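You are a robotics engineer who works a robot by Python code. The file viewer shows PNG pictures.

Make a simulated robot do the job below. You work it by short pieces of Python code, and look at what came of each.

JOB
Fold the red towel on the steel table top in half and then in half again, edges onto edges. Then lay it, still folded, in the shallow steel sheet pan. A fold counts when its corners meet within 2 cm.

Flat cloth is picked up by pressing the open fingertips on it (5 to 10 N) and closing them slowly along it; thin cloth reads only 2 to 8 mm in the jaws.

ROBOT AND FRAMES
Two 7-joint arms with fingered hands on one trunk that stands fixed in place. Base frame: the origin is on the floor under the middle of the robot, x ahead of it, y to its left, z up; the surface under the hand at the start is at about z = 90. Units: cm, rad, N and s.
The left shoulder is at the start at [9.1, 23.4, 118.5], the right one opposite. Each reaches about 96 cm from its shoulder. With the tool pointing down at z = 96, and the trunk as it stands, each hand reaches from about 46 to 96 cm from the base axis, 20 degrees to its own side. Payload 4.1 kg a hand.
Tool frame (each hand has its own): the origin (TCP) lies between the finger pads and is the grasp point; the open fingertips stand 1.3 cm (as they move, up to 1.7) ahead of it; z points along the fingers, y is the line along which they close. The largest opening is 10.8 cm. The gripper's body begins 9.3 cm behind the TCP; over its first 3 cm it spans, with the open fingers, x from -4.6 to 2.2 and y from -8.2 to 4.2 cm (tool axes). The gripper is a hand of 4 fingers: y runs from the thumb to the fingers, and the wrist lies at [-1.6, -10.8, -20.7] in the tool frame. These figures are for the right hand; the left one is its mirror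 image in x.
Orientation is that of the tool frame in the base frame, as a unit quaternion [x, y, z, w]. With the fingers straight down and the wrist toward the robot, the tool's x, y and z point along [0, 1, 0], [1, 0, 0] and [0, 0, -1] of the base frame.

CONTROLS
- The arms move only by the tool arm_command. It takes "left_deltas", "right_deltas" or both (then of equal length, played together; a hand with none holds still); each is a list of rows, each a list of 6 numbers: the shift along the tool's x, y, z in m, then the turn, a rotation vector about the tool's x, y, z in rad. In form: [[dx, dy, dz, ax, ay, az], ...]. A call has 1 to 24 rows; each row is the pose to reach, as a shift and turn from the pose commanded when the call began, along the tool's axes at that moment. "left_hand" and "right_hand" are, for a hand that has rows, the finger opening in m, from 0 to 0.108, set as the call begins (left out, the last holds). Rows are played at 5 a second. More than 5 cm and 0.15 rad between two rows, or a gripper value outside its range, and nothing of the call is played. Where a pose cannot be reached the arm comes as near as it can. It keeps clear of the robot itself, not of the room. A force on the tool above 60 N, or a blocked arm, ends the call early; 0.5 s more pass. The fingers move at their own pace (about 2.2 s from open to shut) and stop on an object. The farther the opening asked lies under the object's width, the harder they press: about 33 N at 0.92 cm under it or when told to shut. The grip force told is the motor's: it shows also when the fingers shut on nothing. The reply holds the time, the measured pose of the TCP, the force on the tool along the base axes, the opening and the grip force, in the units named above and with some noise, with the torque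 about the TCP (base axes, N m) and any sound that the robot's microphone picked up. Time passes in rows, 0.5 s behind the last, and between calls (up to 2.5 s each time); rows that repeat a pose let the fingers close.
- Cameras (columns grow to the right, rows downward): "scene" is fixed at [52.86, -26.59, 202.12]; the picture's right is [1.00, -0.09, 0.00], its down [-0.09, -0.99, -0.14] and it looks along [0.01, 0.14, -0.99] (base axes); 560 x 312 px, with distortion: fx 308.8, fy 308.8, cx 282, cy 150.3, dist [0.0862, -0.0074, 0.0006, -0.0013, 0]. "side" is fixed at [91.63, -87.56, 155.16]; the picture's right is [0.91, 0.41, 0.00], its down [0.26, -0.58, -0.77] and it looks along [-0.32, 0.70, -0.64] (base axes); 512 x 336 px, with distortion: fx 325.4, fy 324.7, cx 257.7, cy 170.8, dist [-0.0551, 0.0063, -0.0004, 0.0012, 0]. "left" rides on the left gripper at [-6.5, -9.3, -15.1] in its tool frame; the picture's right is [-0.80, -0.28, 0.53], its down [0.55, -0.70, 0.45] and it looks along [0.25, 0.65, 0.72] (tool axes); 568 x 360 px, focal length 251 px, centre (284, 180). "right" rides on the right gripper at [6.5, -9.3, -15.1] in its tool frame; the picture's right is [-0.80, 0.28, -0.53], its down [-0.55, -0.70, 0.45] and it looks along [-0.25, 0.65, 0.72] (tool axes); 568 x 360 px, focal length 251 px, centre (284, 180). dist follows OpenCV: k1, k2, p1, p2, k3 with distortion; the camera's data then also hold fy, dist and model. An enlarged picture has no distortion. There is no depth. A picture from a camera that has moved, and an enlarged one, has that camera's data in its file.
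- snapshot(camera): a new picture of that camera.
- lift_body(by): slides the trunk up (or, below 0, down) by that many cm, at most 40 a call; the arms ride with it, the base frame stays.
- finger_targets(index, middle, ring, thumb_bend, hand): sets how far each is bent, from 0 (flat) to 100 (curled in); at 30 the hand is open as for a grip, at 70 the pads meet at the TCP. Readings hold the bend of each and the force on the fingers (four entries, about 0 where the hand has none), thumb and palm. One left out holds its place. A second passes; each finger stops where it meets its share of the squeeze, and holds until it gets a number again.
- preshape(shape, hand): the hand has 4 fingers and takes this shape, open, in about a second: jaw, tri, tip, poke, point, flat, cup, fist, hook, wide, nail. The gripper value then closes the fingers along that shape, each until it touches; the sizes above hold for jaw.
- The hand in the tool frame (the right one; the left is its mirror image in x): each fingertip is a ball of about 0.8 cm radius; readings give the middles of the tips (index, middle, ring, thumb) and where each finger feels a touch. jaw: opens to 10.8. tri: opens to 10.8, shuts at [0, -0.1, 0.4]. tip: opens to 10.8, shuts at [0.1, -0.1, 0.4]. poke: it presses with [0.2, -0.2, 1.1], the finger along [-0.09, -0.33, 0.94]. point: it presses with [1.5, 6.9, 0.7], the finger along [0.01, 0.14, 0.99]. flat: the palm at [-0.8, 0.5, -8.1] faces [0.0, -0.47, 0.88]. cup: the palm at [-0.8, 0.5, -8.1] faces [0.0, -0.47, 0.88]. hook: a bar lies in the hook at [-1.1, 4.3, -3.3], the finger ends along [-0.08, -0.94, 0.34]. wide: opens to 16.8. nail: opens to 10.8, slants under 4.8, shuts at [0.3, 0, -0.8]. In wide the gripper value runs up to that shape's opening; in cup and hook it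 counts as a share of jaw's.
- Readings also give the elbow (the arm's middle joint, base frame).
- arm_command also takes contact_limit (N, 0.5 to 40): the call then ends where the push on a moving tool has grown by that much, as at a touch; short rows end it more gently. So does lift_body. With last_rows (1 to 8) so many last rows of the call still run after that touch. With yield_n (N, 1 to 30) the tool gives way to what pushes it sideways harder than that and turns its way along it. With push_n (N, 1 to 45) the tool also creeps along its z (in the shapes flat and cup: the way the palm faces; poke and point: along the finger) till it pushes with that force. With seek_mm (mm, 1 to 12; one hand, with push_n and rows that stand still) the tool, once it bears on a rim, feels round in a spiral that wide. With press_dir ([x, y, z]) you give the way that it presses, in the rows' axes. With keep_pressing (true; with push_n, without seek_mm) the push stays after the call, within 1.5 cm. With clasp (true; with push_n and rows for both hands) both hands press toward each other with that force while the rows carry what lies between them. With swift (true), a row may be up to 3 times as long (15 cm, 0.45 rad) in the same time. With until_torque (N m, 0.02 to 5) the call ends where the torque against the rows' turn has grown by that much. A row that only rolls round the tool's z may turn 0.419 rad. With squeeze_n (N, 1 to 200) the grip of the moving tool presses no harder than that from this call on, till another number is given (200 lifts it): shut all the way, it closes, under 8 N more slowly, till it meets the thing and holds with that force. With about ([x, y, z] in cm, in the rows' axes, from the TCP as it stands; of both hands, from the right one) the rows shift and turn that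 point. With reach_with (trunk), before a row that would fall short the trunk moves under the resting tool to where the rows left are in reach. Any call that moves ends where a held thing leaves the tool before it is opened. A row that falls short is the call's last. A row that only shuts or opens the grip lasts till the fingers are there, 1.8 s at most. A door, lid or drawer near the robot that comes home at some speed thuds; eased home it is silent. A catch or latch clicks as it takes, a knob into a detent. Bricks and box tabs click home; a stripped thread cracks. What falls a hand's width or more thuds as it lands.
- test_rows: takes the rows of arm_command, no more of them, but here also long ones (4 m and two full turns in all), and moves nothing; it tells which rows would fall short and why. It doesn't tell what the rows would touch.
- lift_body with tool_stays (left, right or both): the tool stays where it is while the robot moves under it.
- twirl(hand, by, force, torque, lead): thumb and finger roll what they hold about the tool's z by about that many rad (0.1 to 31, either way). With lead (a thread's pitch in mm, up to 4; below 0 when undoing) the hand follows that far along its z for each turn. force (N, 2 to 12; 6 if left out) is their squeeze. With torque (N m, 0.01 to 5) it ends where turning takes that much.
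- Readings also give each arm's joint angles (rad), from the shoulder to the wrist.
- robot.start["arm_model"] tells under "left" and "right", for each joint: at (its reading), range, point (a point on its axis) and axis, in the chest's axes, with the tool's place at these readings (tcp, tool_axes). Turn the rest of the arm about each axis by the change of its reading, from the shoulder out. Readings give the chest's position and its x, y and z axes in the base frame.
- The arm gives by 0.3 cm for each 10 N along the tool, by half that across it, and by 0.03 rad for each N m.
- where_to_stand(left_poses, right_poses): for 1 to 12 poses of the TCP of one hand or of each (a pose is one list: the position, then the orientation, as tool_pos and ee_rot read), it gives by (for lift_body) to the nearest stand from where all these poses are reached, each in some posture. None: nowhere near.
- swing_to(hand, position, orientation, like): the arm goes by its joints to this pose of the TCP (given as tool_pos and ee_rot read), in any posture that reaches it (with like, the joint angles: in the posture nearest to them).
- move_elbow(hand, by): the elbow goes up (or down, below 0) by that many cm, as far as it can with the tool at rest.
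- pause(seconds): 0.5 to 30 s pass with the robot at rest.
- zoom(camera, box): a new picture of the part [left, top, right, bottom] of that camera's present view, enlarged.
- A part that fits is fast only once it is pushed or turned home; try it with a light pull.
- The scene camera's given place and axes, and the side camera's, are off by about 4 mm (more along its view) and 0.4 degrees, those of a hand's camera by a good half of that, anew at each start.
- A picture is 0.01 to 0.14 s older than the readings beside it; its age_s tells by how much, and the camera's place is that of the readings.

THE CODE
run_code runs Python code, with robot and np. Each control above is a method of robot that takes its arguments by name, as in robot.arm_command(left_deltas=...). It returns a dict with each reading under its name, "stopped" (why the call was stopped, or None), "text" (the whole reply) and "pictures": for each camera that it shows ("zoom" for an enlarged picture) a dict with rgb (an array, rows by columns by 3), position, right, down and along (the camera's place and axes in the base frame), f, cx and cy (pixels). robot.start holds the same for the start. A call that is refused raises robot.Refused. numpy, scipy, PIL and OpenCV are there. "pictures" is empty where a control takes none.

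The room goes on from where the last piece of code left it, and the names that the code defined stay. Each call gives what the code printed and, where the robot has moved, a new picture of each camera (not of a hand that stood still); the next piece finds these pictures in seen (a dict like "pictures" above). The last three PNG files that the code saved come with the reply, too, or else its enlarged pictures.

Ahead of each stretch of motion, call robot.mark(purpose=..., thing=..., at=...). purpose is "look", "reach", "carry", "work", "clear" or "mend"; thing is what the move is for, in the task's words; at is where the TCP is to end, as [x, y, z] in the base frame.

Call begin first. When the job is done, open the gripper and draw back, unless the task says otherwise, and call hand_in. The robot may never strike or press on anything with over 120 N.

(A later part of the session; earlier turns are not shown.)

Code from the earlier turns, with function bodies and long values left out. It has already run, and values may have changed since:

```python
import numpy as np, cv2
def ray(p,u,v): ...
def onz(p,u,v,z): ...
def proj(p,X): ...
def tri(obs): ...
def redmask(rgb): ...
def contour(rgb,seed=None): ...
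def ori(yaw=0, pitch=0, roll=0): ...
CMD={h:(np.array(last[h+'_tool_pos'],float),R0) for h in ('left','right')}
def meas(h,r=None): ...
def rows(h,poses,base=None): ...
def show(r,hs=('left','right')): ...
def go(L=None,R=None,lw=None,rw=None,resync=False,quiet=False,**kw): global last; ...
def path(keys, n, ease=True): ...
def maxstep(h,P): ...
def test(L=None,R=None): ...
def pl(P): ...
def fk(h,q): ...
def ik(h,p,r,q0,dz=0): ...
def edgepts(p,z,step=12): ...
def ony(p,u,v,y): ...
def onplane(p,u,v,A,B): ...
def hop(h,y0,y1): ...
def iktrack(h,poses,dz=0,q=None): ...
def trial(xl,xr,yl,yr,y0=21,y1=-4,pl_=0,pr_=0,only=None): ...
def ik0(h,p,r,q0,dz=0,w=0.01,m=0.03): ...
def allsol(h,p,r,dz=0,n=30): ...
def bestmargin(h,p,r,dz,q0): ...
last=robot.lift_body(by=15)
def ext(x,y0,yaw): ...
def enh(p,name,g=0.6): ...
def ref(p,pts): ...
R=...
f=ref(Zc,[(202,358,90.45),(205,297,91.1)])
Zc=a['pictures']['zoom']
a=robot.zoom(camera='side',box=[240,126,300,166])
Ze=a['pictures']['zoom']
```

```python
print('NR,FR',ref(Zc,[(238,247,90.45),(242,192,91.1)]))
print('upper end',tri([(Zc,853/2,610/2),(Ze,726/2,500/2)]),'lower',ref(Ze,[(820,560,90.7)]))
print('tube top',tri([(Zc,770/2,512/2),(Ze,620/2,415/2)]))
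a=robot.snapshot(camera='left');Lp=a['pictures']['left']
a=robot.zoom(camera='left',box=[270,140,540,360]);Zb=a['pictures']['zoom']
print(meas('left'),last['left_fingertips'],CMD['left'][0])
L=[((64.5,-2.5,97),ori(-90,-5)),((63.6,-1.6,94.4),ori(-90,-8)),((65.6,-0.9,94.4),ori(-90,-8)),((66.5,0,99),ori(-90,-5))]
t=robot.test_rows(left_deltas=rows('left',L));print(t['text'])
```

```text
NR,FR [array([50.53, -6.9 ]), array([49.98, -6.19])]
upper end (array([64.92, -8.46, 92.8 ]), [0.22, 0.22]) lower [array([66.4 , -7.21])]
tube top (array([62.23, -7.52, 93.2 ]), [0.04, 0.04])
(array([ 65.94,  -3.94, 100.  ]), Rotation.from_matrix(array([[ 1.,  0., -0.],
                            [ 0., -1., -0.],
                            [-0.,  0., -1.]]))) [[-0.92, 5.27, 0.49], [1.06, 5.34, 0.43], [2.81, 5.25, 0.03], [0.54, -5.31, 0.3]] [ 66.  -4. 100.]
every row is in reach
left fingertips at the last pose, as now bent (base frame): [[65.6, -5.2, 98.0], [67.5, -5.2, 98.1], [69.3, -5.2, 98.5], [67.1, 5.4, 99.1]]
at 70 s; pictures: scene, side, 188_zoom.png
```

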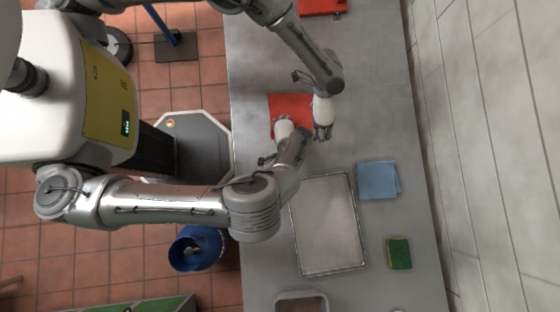

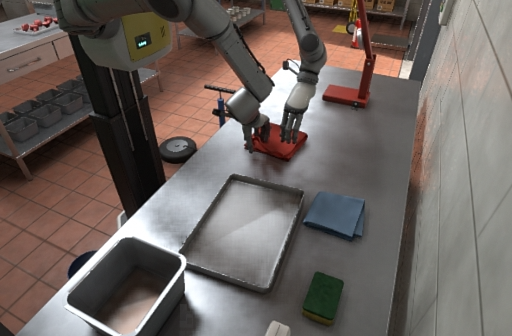

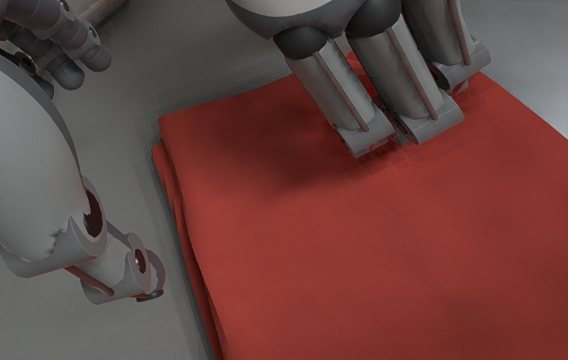

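```python
robot.mark(purpose='mend',thing='far end of the upper half of the red towel, edge onto edge',at=[64.8,-0.6,94.0])
L=path([CMD['left'],((63.8,-2.0,97),ori(-90,-6)),((62.9,-1.1,94.0),ori(-90,-8))],7)
L+=path([L[-1],((64.8,-0.6,94.0),ori(-90,-8))],5,ease=False)
t=robot.test_rows(left_deltas=rows('left',L));print(t['text'][:300])
if 'every row' in t['text']:
    r=go(L,None);show(r,['right'])
    a=robot.zoom(camera='right',box=[200,165,430,360]);Zc=a['pictures']['zoom']
    a=robot.zoom(camera='side',box=[240,126,300,166]);Ze=a['pictures']['zoom']
    enh(Zc,'a.png');enh(Ze,'b.png')
```

```text
every row is in reach
left fingertips at the last pose, as now bent (base frame): [[63.9, -5.7, 92.7], [65.8, -5.7, 92.8], [67.6, -5.8, 93.2], [65.4, 4.7, 94.4]]
t 72.7 stopped None
left [64.79, -0.52, 94.03] [0.998, 0.0, 0.0, -0.069] F [0.1, 0.7, 0.7] w 9.14 gf 0.0 ff [0.0, 0.0, 0.1, 0.1, 0.0, 0.0] elb [45.99, 14.97, 142.14]
   tips [[-0.92, 5.27, 0.49], [1.06, 5.34, 0.43], [2.81, 5.25, 0.03], [0.54, -5.31, 0.3]] q [1.894, 0.201, -2.489, 1.183, -2.779, -0.564, -1.607]
t 72.7 stopped None
right [53.95, -5.69, 92.48] [0.002, 1.0, 0.02, 0.0] F [0.1, -0.6, 1.6] w 4.97 gf 0.0 ff [0.0, 0.1, 0.0, 0.0, 0.0, 0.0] elb [45.93, -28.36, 143.33]
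   tips [[0.96, 3.07, 0.36], [-1.02, 3.3, 0.5], [-2.65, 3.31, 0.01], [-0.31, -3.29, 0.22]] q [1.812, 0.56, -2.337, 1.655, -2.635, -0.302, -2.063]
at 73 s; pictures: scene, left, side, a.png, b.png
```

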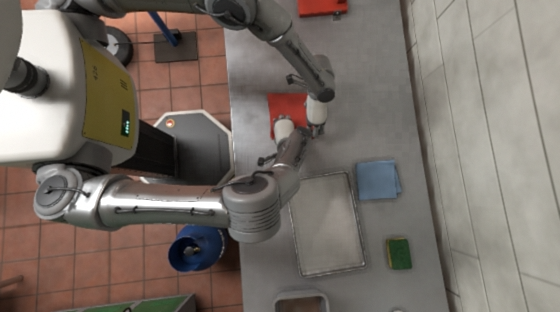

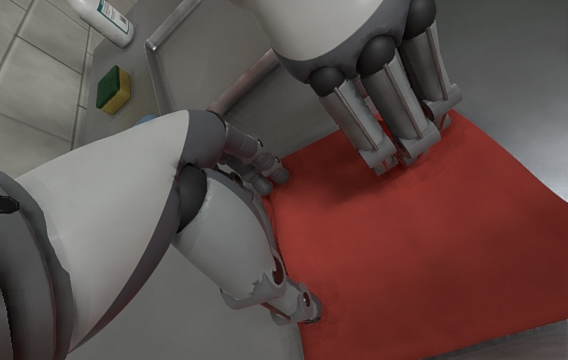

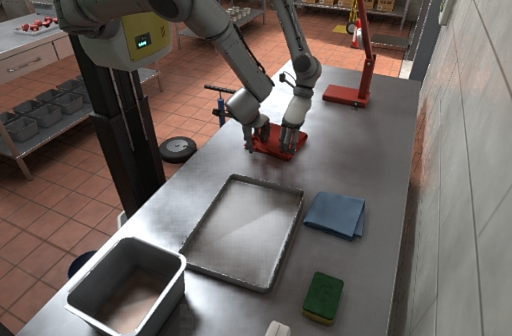

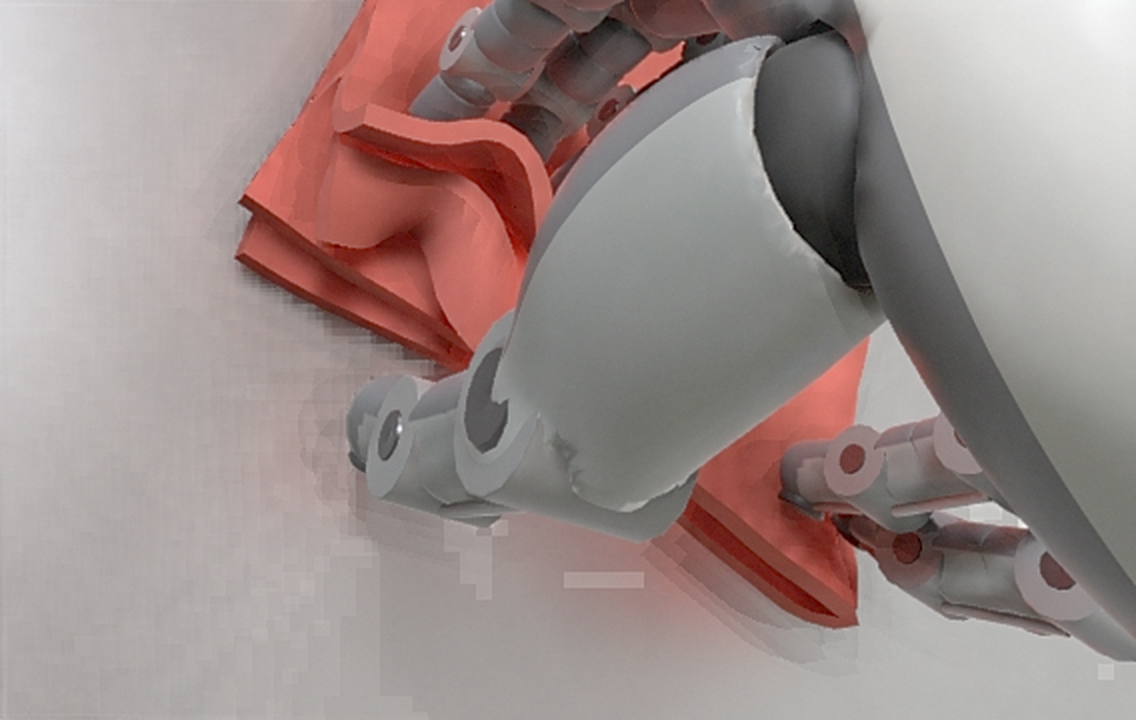

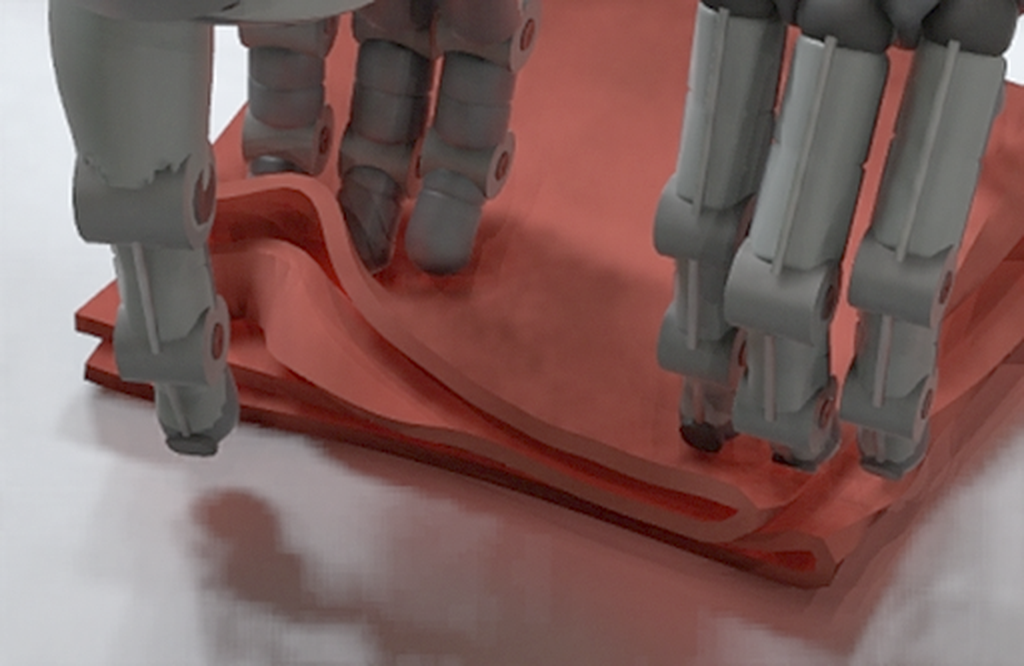

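```python
robot.mark(purpose='mend',thing='brush the pleat at the corner of the red towel flat',at=[53.4,-9.3,93.6])
R=[((53.85,-5.6,93.0),ori(90,2)),((53.85,-5.6,93.6),ori(90,1)),((53.85,-5.6,93.7),ori(90,0))]
r=go(None,R,quiet=True)
a=robot.zoom(camera='right',box=[200,165,430,360]);Zc=a['pictures']['zoom']
a=robot.zoom(camera='side',box=[240,126,300,166]);Ze=a['pictures']['zoom']
enh(Zc,'a.png');enh(Ze,'b.png');show(last)
```

```text
t 73.8 stopped None
left [64.81, -0.52, 94.03] [0.998, 0.0, 0.0, -0.069] F [-0.1, -0.1, 0.2] w 9.14 gf 0.1 ff [0.0, 0.0, 0.0, 0.0, 0.1, 0.0] elb [46.13, 15.02, 142.56]
   tips [[-0.92, 5.27, 0.49], [1.06, 5.34, 0.43], [2.81, 5.25, 0.03], [0.54, -5.31, 0.3]] q [1.894, 0.201, -2.489, 1.183, -2.779, -0.562, -1.607]
right [53.88, -5.59, 93.81] [0.0, 1.0, 0.003, -0.002] F [0.2, -0.4, -0.4] w 5.02 gf 0.0 ff [0.0, 0.0, 0.0, 0.1, 0.0, 0.1] elb [45.76, -26.94, 145.1]
   tips [[0.96, 3.07, 0.36], [-0.89, 3.27, 0.41], [-2.65, 3.31, 0.01], [-0.31, -3.29, 0.22]] q [1.866, 0.541, -2.367, 1.672, -2.627, -0.304, -2.025]
at 74 s; pictures: scene, right, side, a.png, b.png
```

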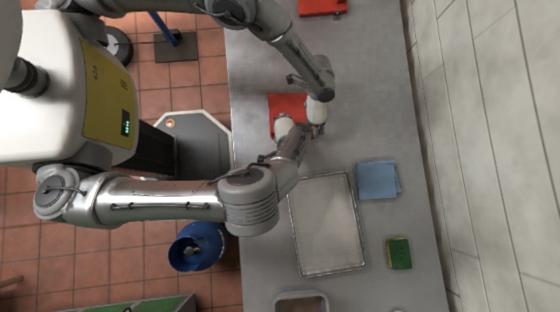

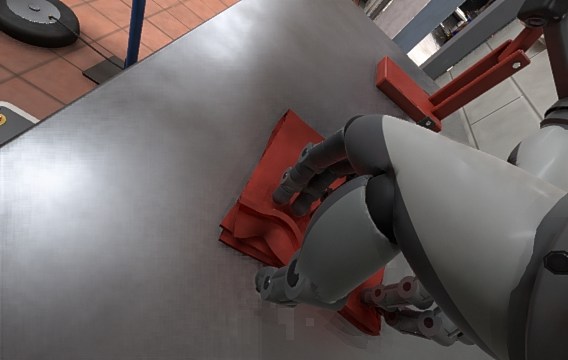

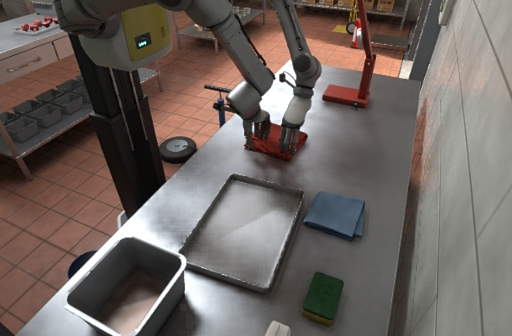

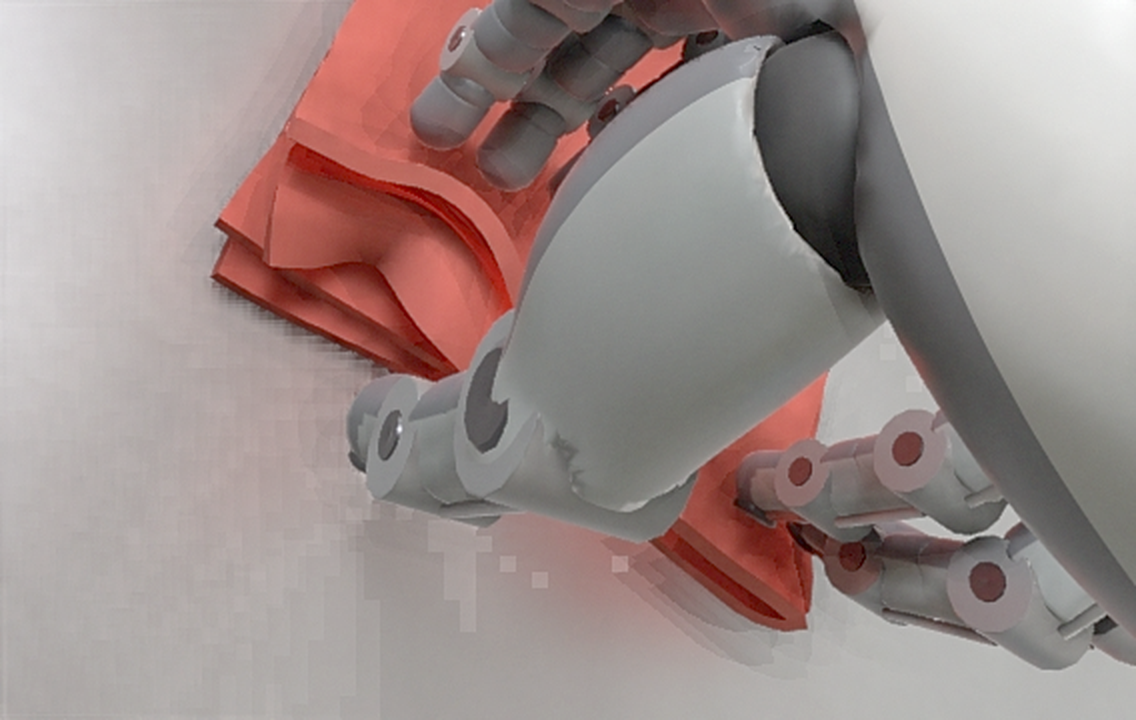

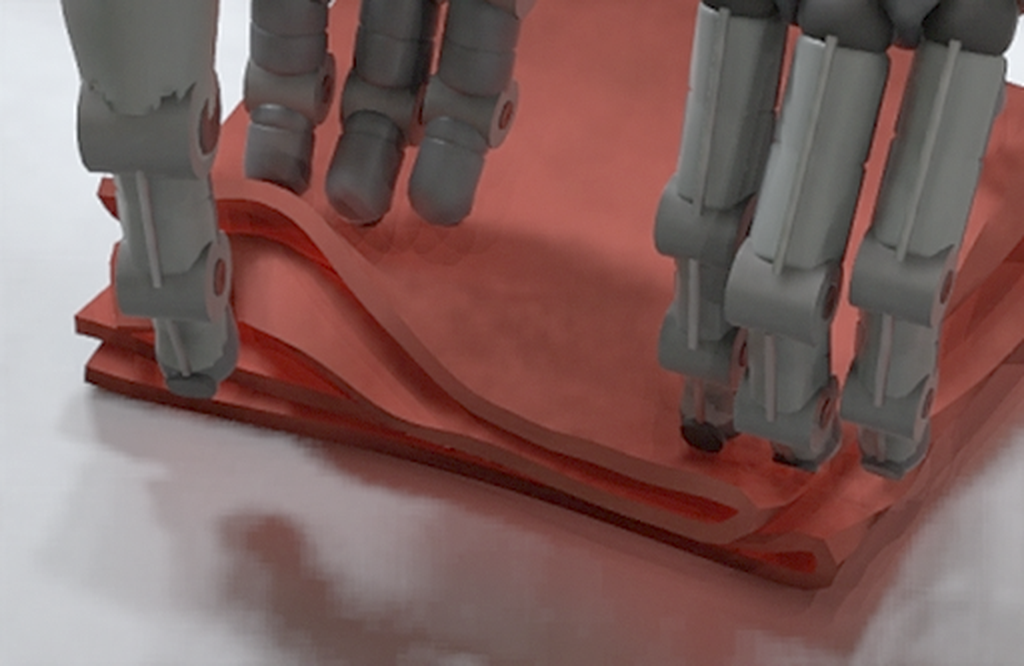

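```python
print('NR,FR,FL',ref(Zc,[(216,268,90.45),(220,217,91.1),(270,256,91.75)]))
print('NL',tri([(Zc,294/2,119/2),(Ze,101/2,180/2)]),[ref(Zc,[(294,119,z)]) for z in (92.5,93,93.5)])
a=robot.zoom(camera='scene',box=[258,86,338,146]);Zs=a['pictures']['zoom']
a=robot.zoom(camera='right',box=[205,180,315,275]);Zd=a['pictures']['zoom'];enh(Zd,'a.png');enh(Zs,'b.png')
```

```text
NR,FR,FL [array([50.58, -7.03]), array([50.05, -6.33]), array([51.21, -6.83])]
NL (array([49.94, -5.28, 93.96]), [0.05, 0.05]) [[array([50.23, -4.26])], [array([50.14, -4.59])], [array([50.05, -4.92])]]
at 74 s; pictures: a.png, b.png
```

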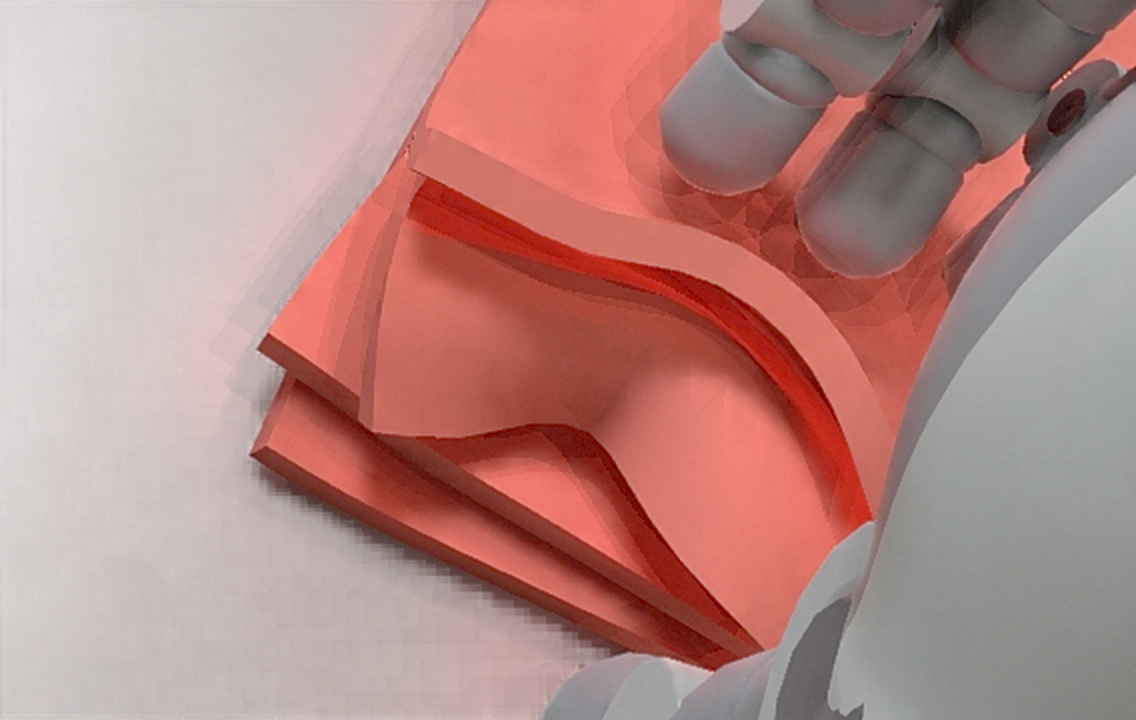

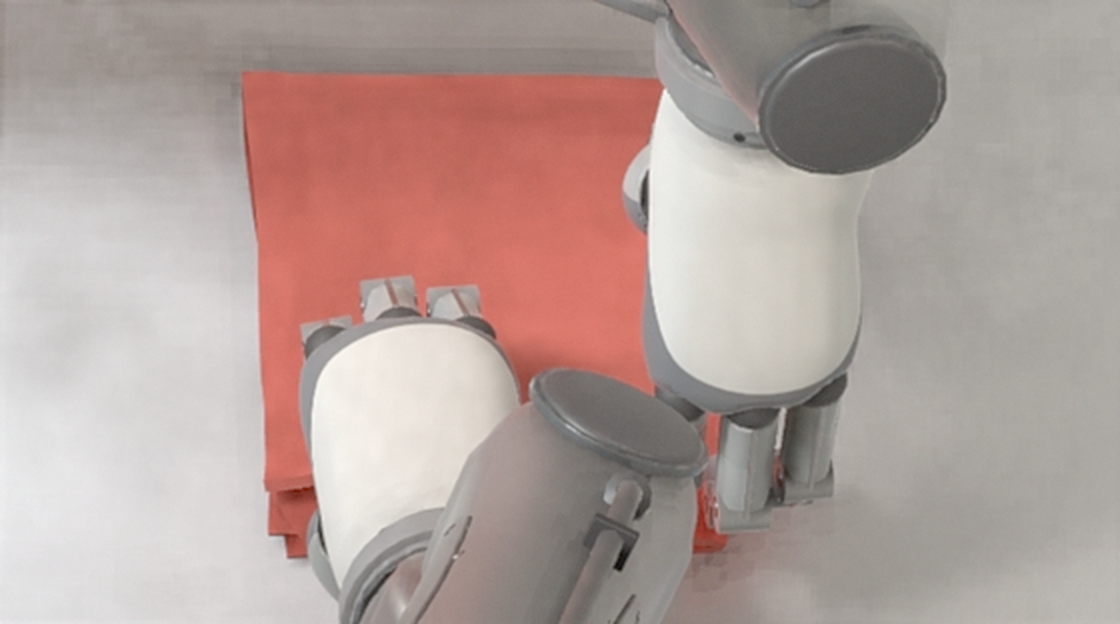

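```python
robot.mark(purpose='mend',thing='top layer of the red towel, corner onto the others',at=[53.3,-8.3,93.55])
R=[((53.3,-5.6,93.7),ori(90,0))]+path([((53.3,-5.6,93.6),ori(90,0)),((53.3,-8.3,93.55),ori(90,0))],6,ease=False)
r=go(None,R)
a=robot.zoom(camera='right',box=[215,140,335,260]);Zc=a['pictures']['zoom']
a=robot.zoom(camera='side',box=[240,126,300,166]);Ze=a['pictures']['zoom']
a=robot.zoom(camera='scene',box=[258,86,338,146]);Zs=a['pictures']['zoom']
enh(Zc,'a.png');enh(Ze,'b.png');enh(Zs,'c.png')
```

```text
t 75.5 stopped None
right [53.26, -8.32, 93.64] [0.0, 1.0, 0.003, -0.002] F [1.1, 0.3, -0.3] w 5.02 gf 0.1 ff [0.0, 0.1, 0.1, 0.0, 0.0, 0.0] elb [45.41, -29.7, 145.22]
   tips [[0.96, 3.07, 0.36], [-0.89, 3.27, 0.41], [-2.65, 3.31, 0.01], [-0.31, -3.29, 0.22]] q [1.854, 0.6, -2.382, 1.707, -2.644, -0.309, -2.061]
at 76 s; pictures: scene, right, side, a.png, b.png, c.png
```

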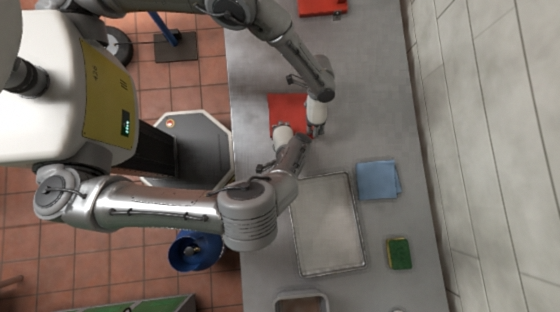

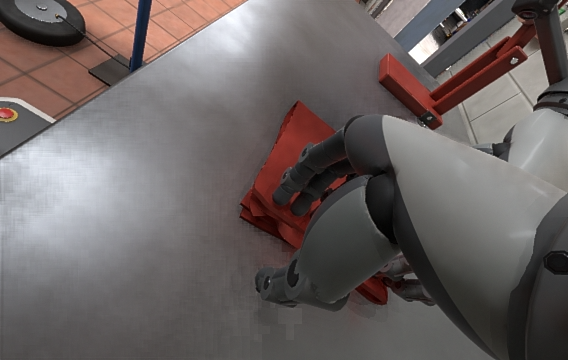

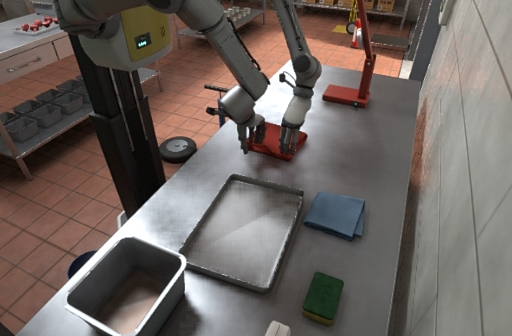

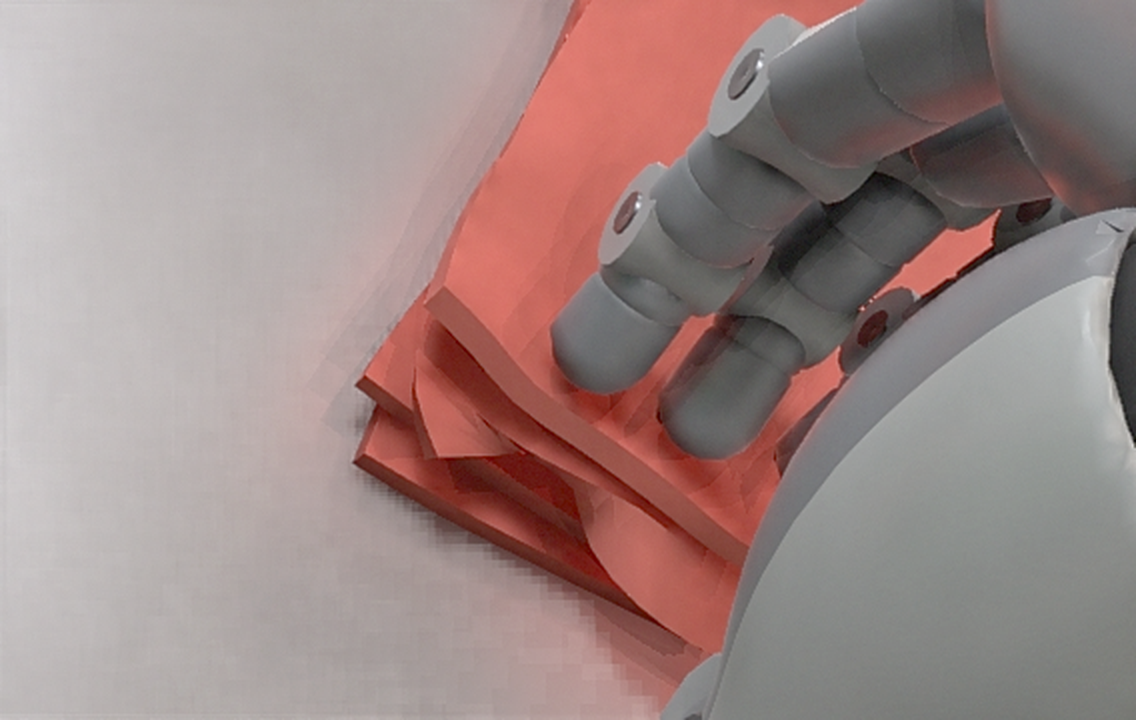

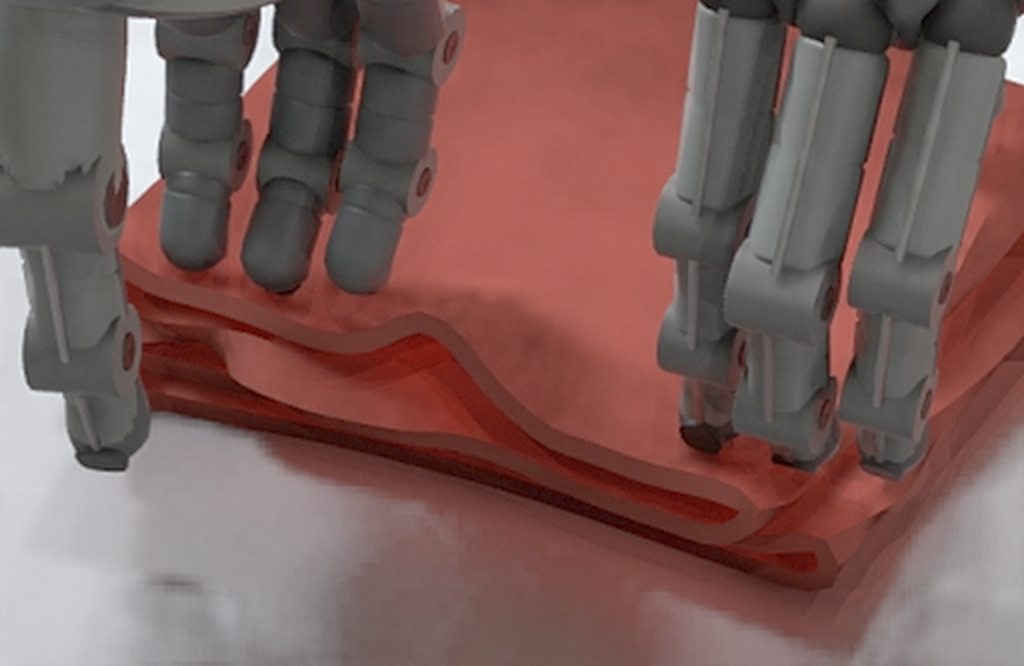

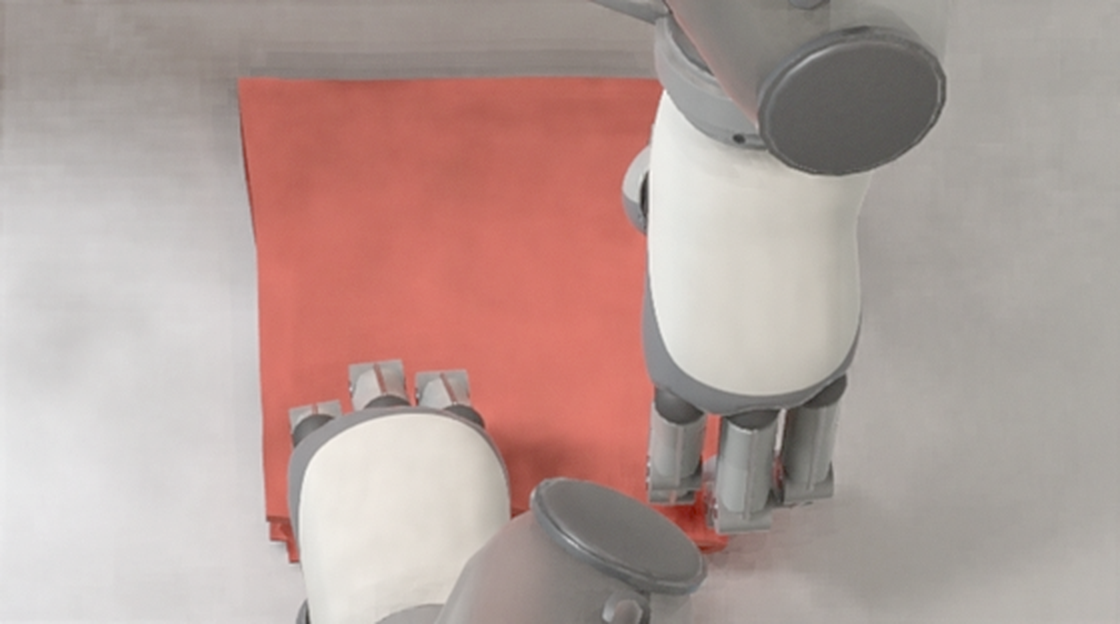

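```python
c=ref(Zc,[(361,454,90.45),(361,376,91.1),(440,457,91.6),(444,286,92.7)]);print('NR,FR,FL,NL',c)
print('NL tri',tri([(Zc,222,143),(Zs,133,258)]),'scene',ref(Zs,[(290,561,90.45),(271,539,91.1),(266,516,92.7)]))
import itertools
def dists(c):
    n=['NR','FR','FL','NL']
    print({n[i]+'-'+n[j]:round(float(np.linalg.norm(c[i]-c[j])),2) for i,j in itertools.combinations(range(4),2)})
dists(c)
a=robot.zoom(camera='right',box=[235,185,305,245]);Zd=a['pictures']['zoom'];enh(Zd,'a.png',0.5)
```

```text
NR,FR,FL,NL [array([50.76, -7.28]), array([50.14, -6.62]), array([51.5 , -7.37]), array([50.29, -5.76])]
NL tri (array([50.5 , -4.68, 91.32]), [0.09, 0.09]) scene [array([51.11, -6.15]), array([50.52, -5.43]), array([50.45, -4.91])]
{'NR-FR': 0.91, 'NR-FL': 0.75, 'NR-NL': 1.6, 'FR-FL': 1.55, 'FR-NL': 0.88, 'FL-NL': 2.02}
at 76 s; pictures: a.png
```

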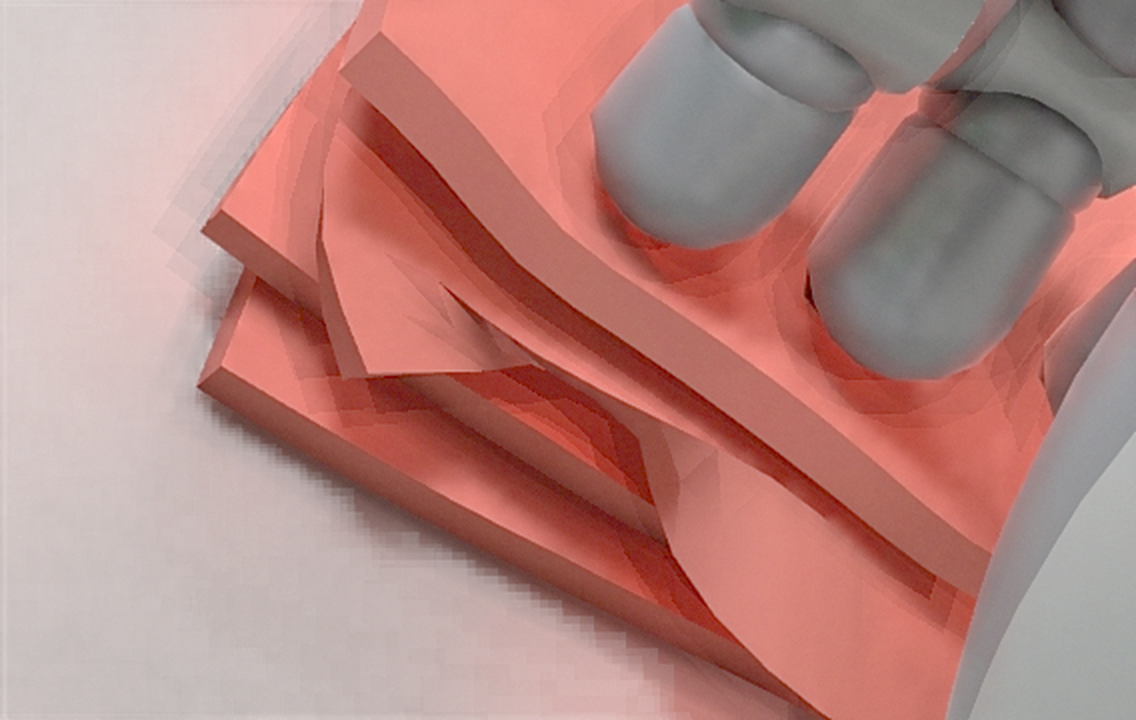

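```python
R=path([CMD['right'],((53.9,-9.4,93.5),ori(90,0))],4,ease=False)
r=go(None,R)
a=robot.zoom(camera='right',box=[225,150,335,250]);Zc=a['pictures']['zoom']
a=robot.zoom(camera='side',box=[240,126,300,166]);Ze=a['pictures']['zoom']
a=robot.zoom(camera='scene',box=[258,86,338,146]);Zs=a['pictures']['zoom']
enh(Zc,'a.png');enh(Ze,'b.png');enh(Zs,'c.png')
```

```text
t 76.6 stopped None
right [54.1, -9.37, 93.67] [-0.001, 1.0, 0.003, -0.002] F [-0.3, -0.2, 0.2] w 5.02 gf 0.2 ff [0.1, 0.0, 0.0, 0.1, 0.0, 0.0] elb [45.45, -29.93, 145.19]
   tips [[0.96, 3.07, 0.36], [-0.89, 3.27, 0.41], [-2.65, 3.31, 0.01], [-0.31, -3.29, 0.22]] q [1.85, 0.611, -2.395, 1.688, -2.656, -0.337, -2.061]
at 77 s; pictures: scene, right, side, a.png, b.png, c.png
```

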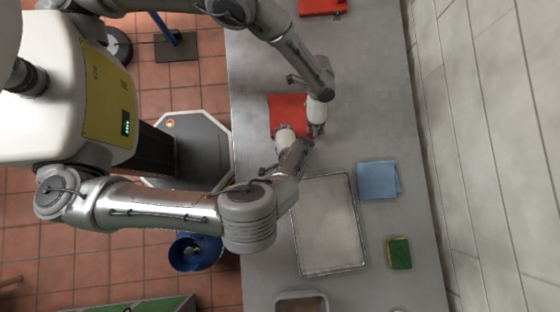

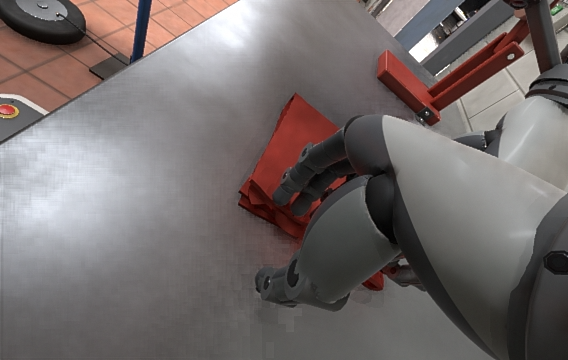

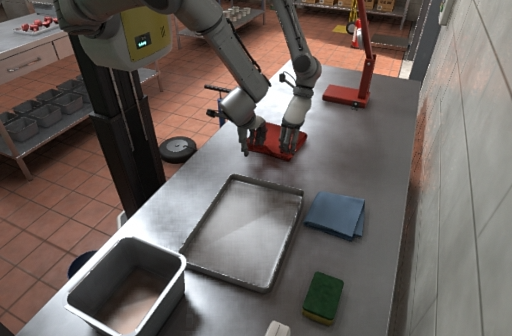

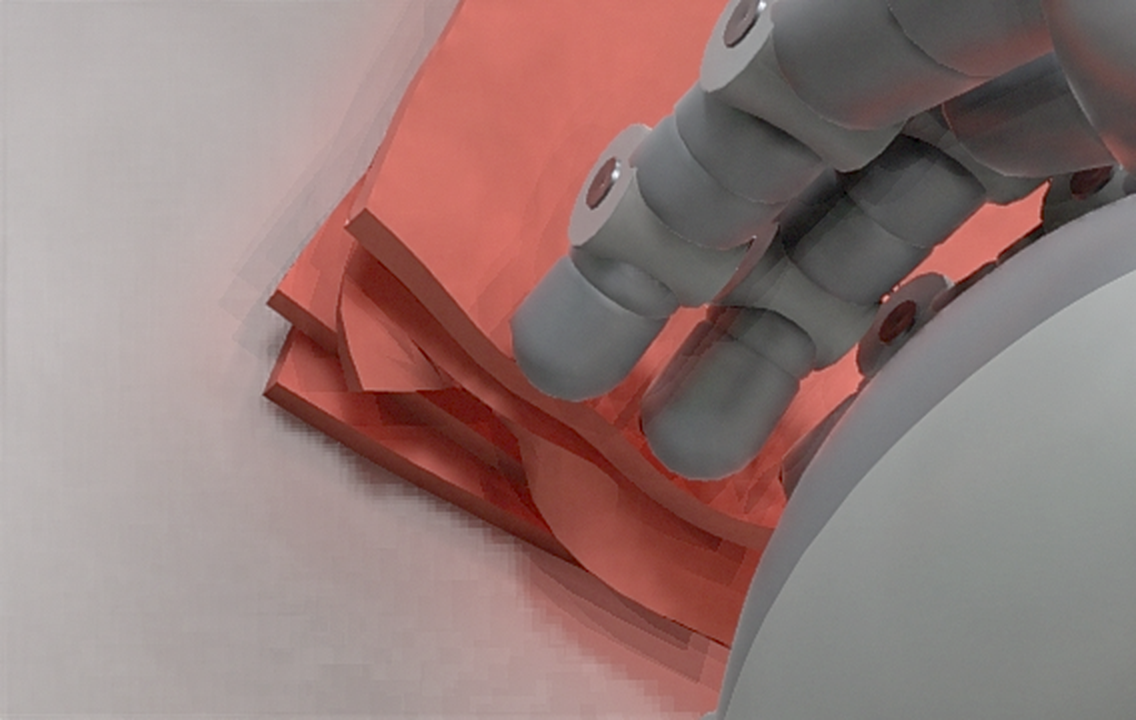

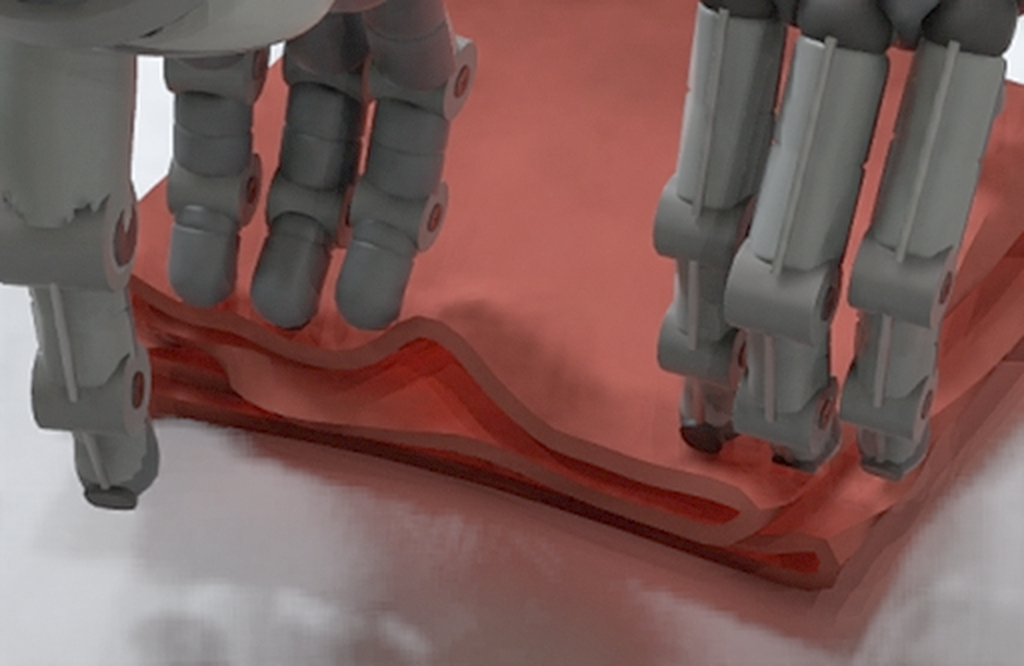

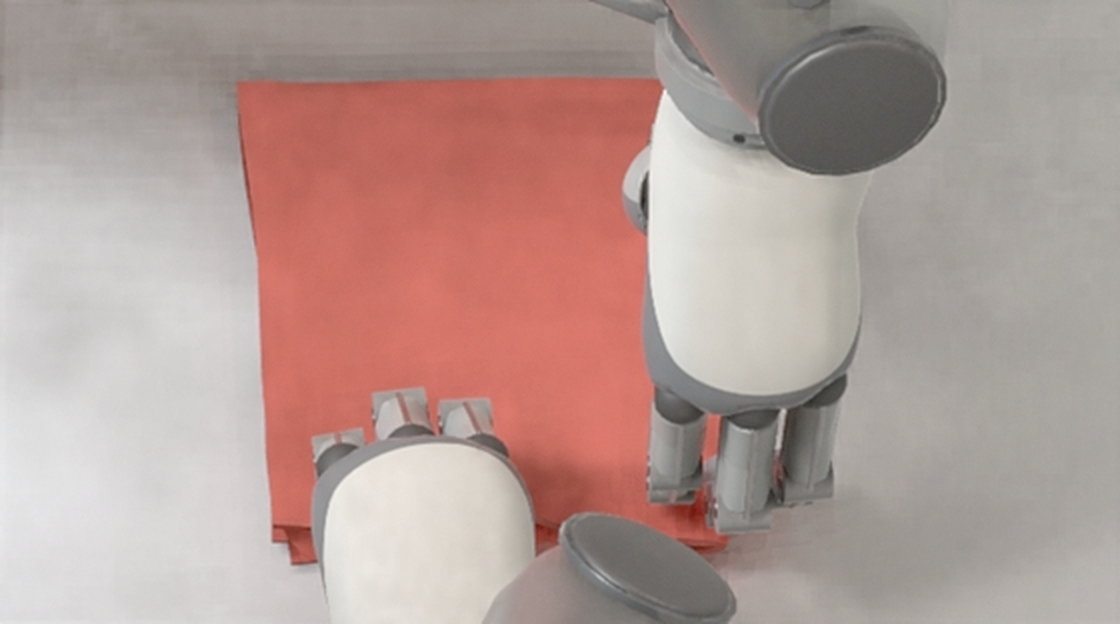

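```python
c=ref(Zc,[(270,384,90.45),(274,290,91.1),(360,390,91.6),(366,208,93.0)]);print('NR,FR,FL,NL',c);dists(c)
print('scene',ref(Zs,[(292,564,90.45),(273,542,91.1),(272,525,93.0),(237,82,91.8),(650,78,91.8)]))
CMD['right']=(np.array([54.0,-9.38,93.6]),ori(90))
pre=[((54.2,-8.5,95.8),ori(85)),((55,-5,96.5),ori(65)),((55.6,-2.3,95.5),ori(42)),((55.6,-2.3,92.2),ori(42)),((60,2,102),ori(42)),((63,3,114),ori(42))]
Lr=[((65,0,97),ori(-90,-6)),((65,5,103),ori(-90,-3)),((63,13,110),ori(-85))]+[((62,20,112),ori(-80))]
for nm,post in (('A',[((68,-14,116),ori(45)),((74,-29,113),ori(48)),((69,-35,103),ori(48)),((64,-40.5,92.3),ori(48)),((60,-42,105),ori(48))]),
                ('B',[((68,-14,116),ori(10)),((72,-30,116),ori(-25)),((75,-44,113),ori(-42)),((69,-39,103),ori(-42)),((63.6,-34.3,92.3),ori(-42)),((60,-32,105),ori(-42))])):
    Rr_=pre+post;Ll=Lr+[Lr[-1]]*(len(Rr_)-len(Lr))
    t=robot.test_rows(left_deltas=rows('left',Ll),right_deltas=rows('right',Rr_));print(nm,[l for l in t['text'].split('\n') if 'fingertips' not in l])
```

```text
NR,FR,FL,NL [array([50.78, -7.29]), array([50.19, -6.58]), array([51.53, -7.45]), array([50.37, -6.3 ])]
{'NR-FR': 0.92, 'NR-FL': 0.76, 'NR-NL': 1.07, 'FR-FL': 1.6, 'FR-NL': 0.32, 'FL-NL': 1.63}
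scene [array([51.17, -6.27]), array([50.58, -5.54]), array([50.64, -5.31]), array([50.77, 11.02]), array([65.42,  9.8 ])]
A ['right hand would fall short: row 7, 8, 9, 11 (row 7: joint 3, 5 at its end (1 is at the shoulder); short by 1.3 cm and 0.017 rad; another posture of the arm reaches the last pose; with reach_with the robot looks for a place from which the rows are in reach)']
B ['every row is in reach']
at 77 s; pictures: scene, side
```

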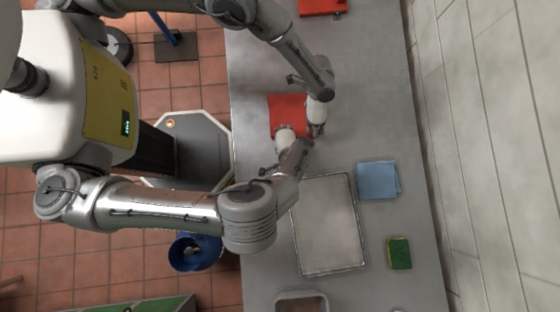

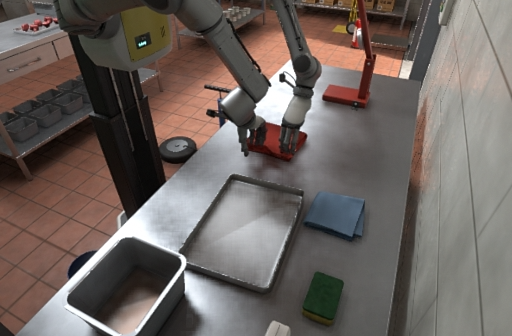

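```python
robot.mark(purpose='reach',thing='free corner of the twice-folded red towel, all four layers',at=[55.6,-2.3,92.3])
R=path([CMD['right'],((54.1,-9.0,95.4),ori(87)),((55,-5.3,96.6),ori(64)),((55.6,-2.3,95.6),ori(42))],12)
L=path([CMD['left'],((65,-0.2,97),ori(-90,-7)),((65,7,104),ori(-88,-3)),((62,20,112),ori(-80))],12)
print(maxstep('left',L),maxstep('right',R))
t=robot.test_rows(left_deltas=rows('left',L),right_deltas=rows('right',R));print(t['text'][:200])
if 'every row' in t['text']:
    r=go(L,R,rw=6.6)
    a=robot.zoom(camera='side',box=[240,118,316,168]);Ze=a['pictures']['zoom']
    a=robot.zoom(camera='scene',box=[258,86,338,146]);Zs=a['pictures']['zoom']
    enh(Ze,'b.png');enh(Zs,'c.png')
```

```text
(np.float64(3.3816808563235266), 0.030792665311822245) (np.float64(1.1136819313979733), 0.1019837961372062)
every row is in reach
left fingertips at the last pose, as now bent (base frame): [[62.0, 14.7, 111.5], [63.9, 15.0, 111.6], [65.7, 15.3, 112.0], [61.7, 25.4, 111.7]]
right fingertips at the last pose
t 79.6 stopped None
left [61.97, 20.08, 111.96] [0.996, 0.089, 0.002, 0.001] F [-0.9, 0.1, -0.9] w 9.14 gf 0.1 ff [0.0, 0.0, 0.0, 0.0, 0.1, 0.0] elb [37.88, 35.11, 156.97]
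   tips [[-0.92, 5.27, 0.49], [1.06, 5.34, 0.43], [2.81, 5.25, 0.03], [0.54, -5.31, 0.3]] q [2.187, 0.838, -2.567, 1.618, -2.85, -0.658, -1.682]
right [55.65, -2.34, 95.61] [0.406, 0.914, 0.001, -0.002] F [1.1, 0.3, 0.2] w 6.32 gf 0.1 ff [0.0, 0.0, 0.1, 0.1, 0.1, 0.0] elb [45.51, -33.46, 140.98]
   tips [[0.93, 4.0, 0.36], [-0.96, 4.0, 0.44], [-2.72, 4.08, 0.08], [-0.32, -4.0, 0.29]] q [1.709, 0.682, -1.993, 1.854, -2.37, 0.518, -1.766]
at 80 s; pictures: scene, right, left, side, b.png, c.png
```

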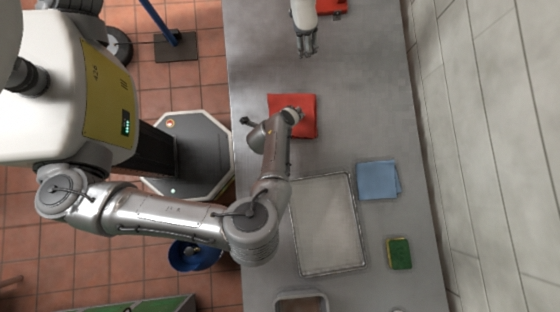

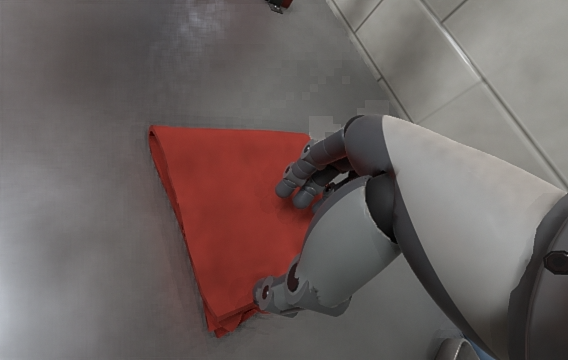

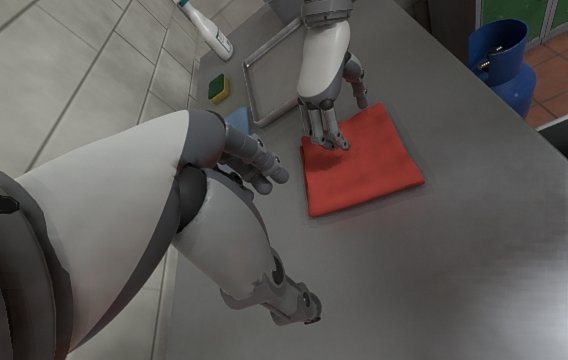

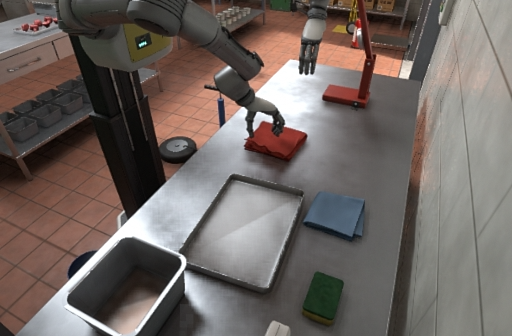

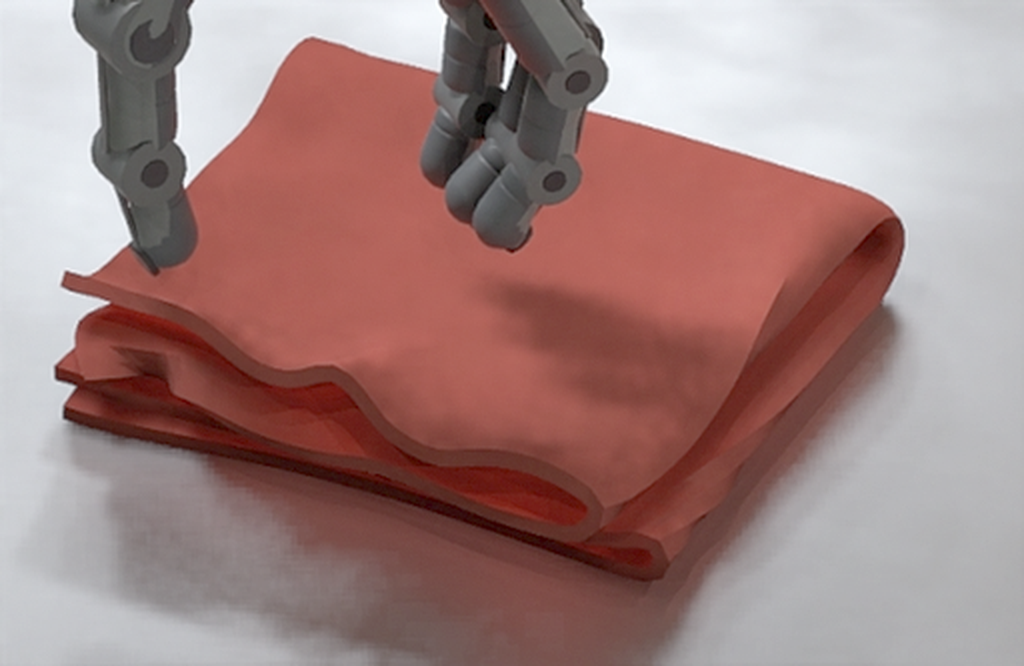

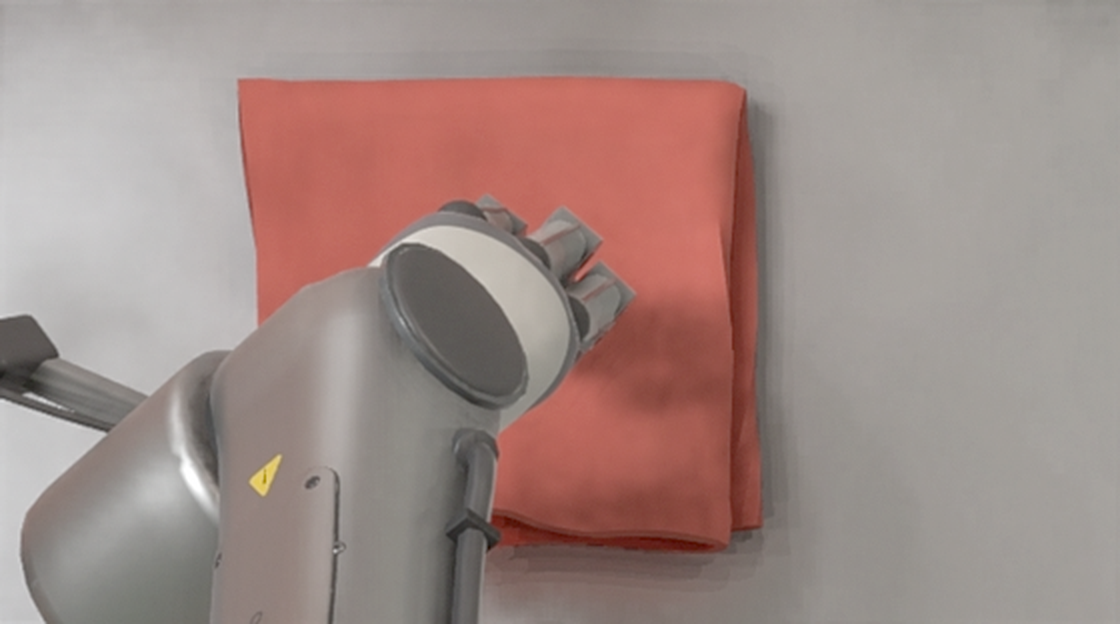

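```python
a=robot.zoom(camera='right',box=[185,290,265,345]);Zc=a['pictures']['zoom']
a=robot.zoom(camera='side',box=[240,134,270,154]);Zd=a['pictures']['zoom']
enh(Zc,'a.png',0.5);enh(Zd,'b.png',0.5)
print(ref(Zs,[(238,79,91.8),(745,90,91.8),(762,527,90.8),(728,545,92.4)]))
```

```text
[array([50.82, 11.12]), array([68.74,  9.05]), array([67.75, -6.55]), array([66.29, -7.36])]
at 80 s; pictures: a.png, b.png
```

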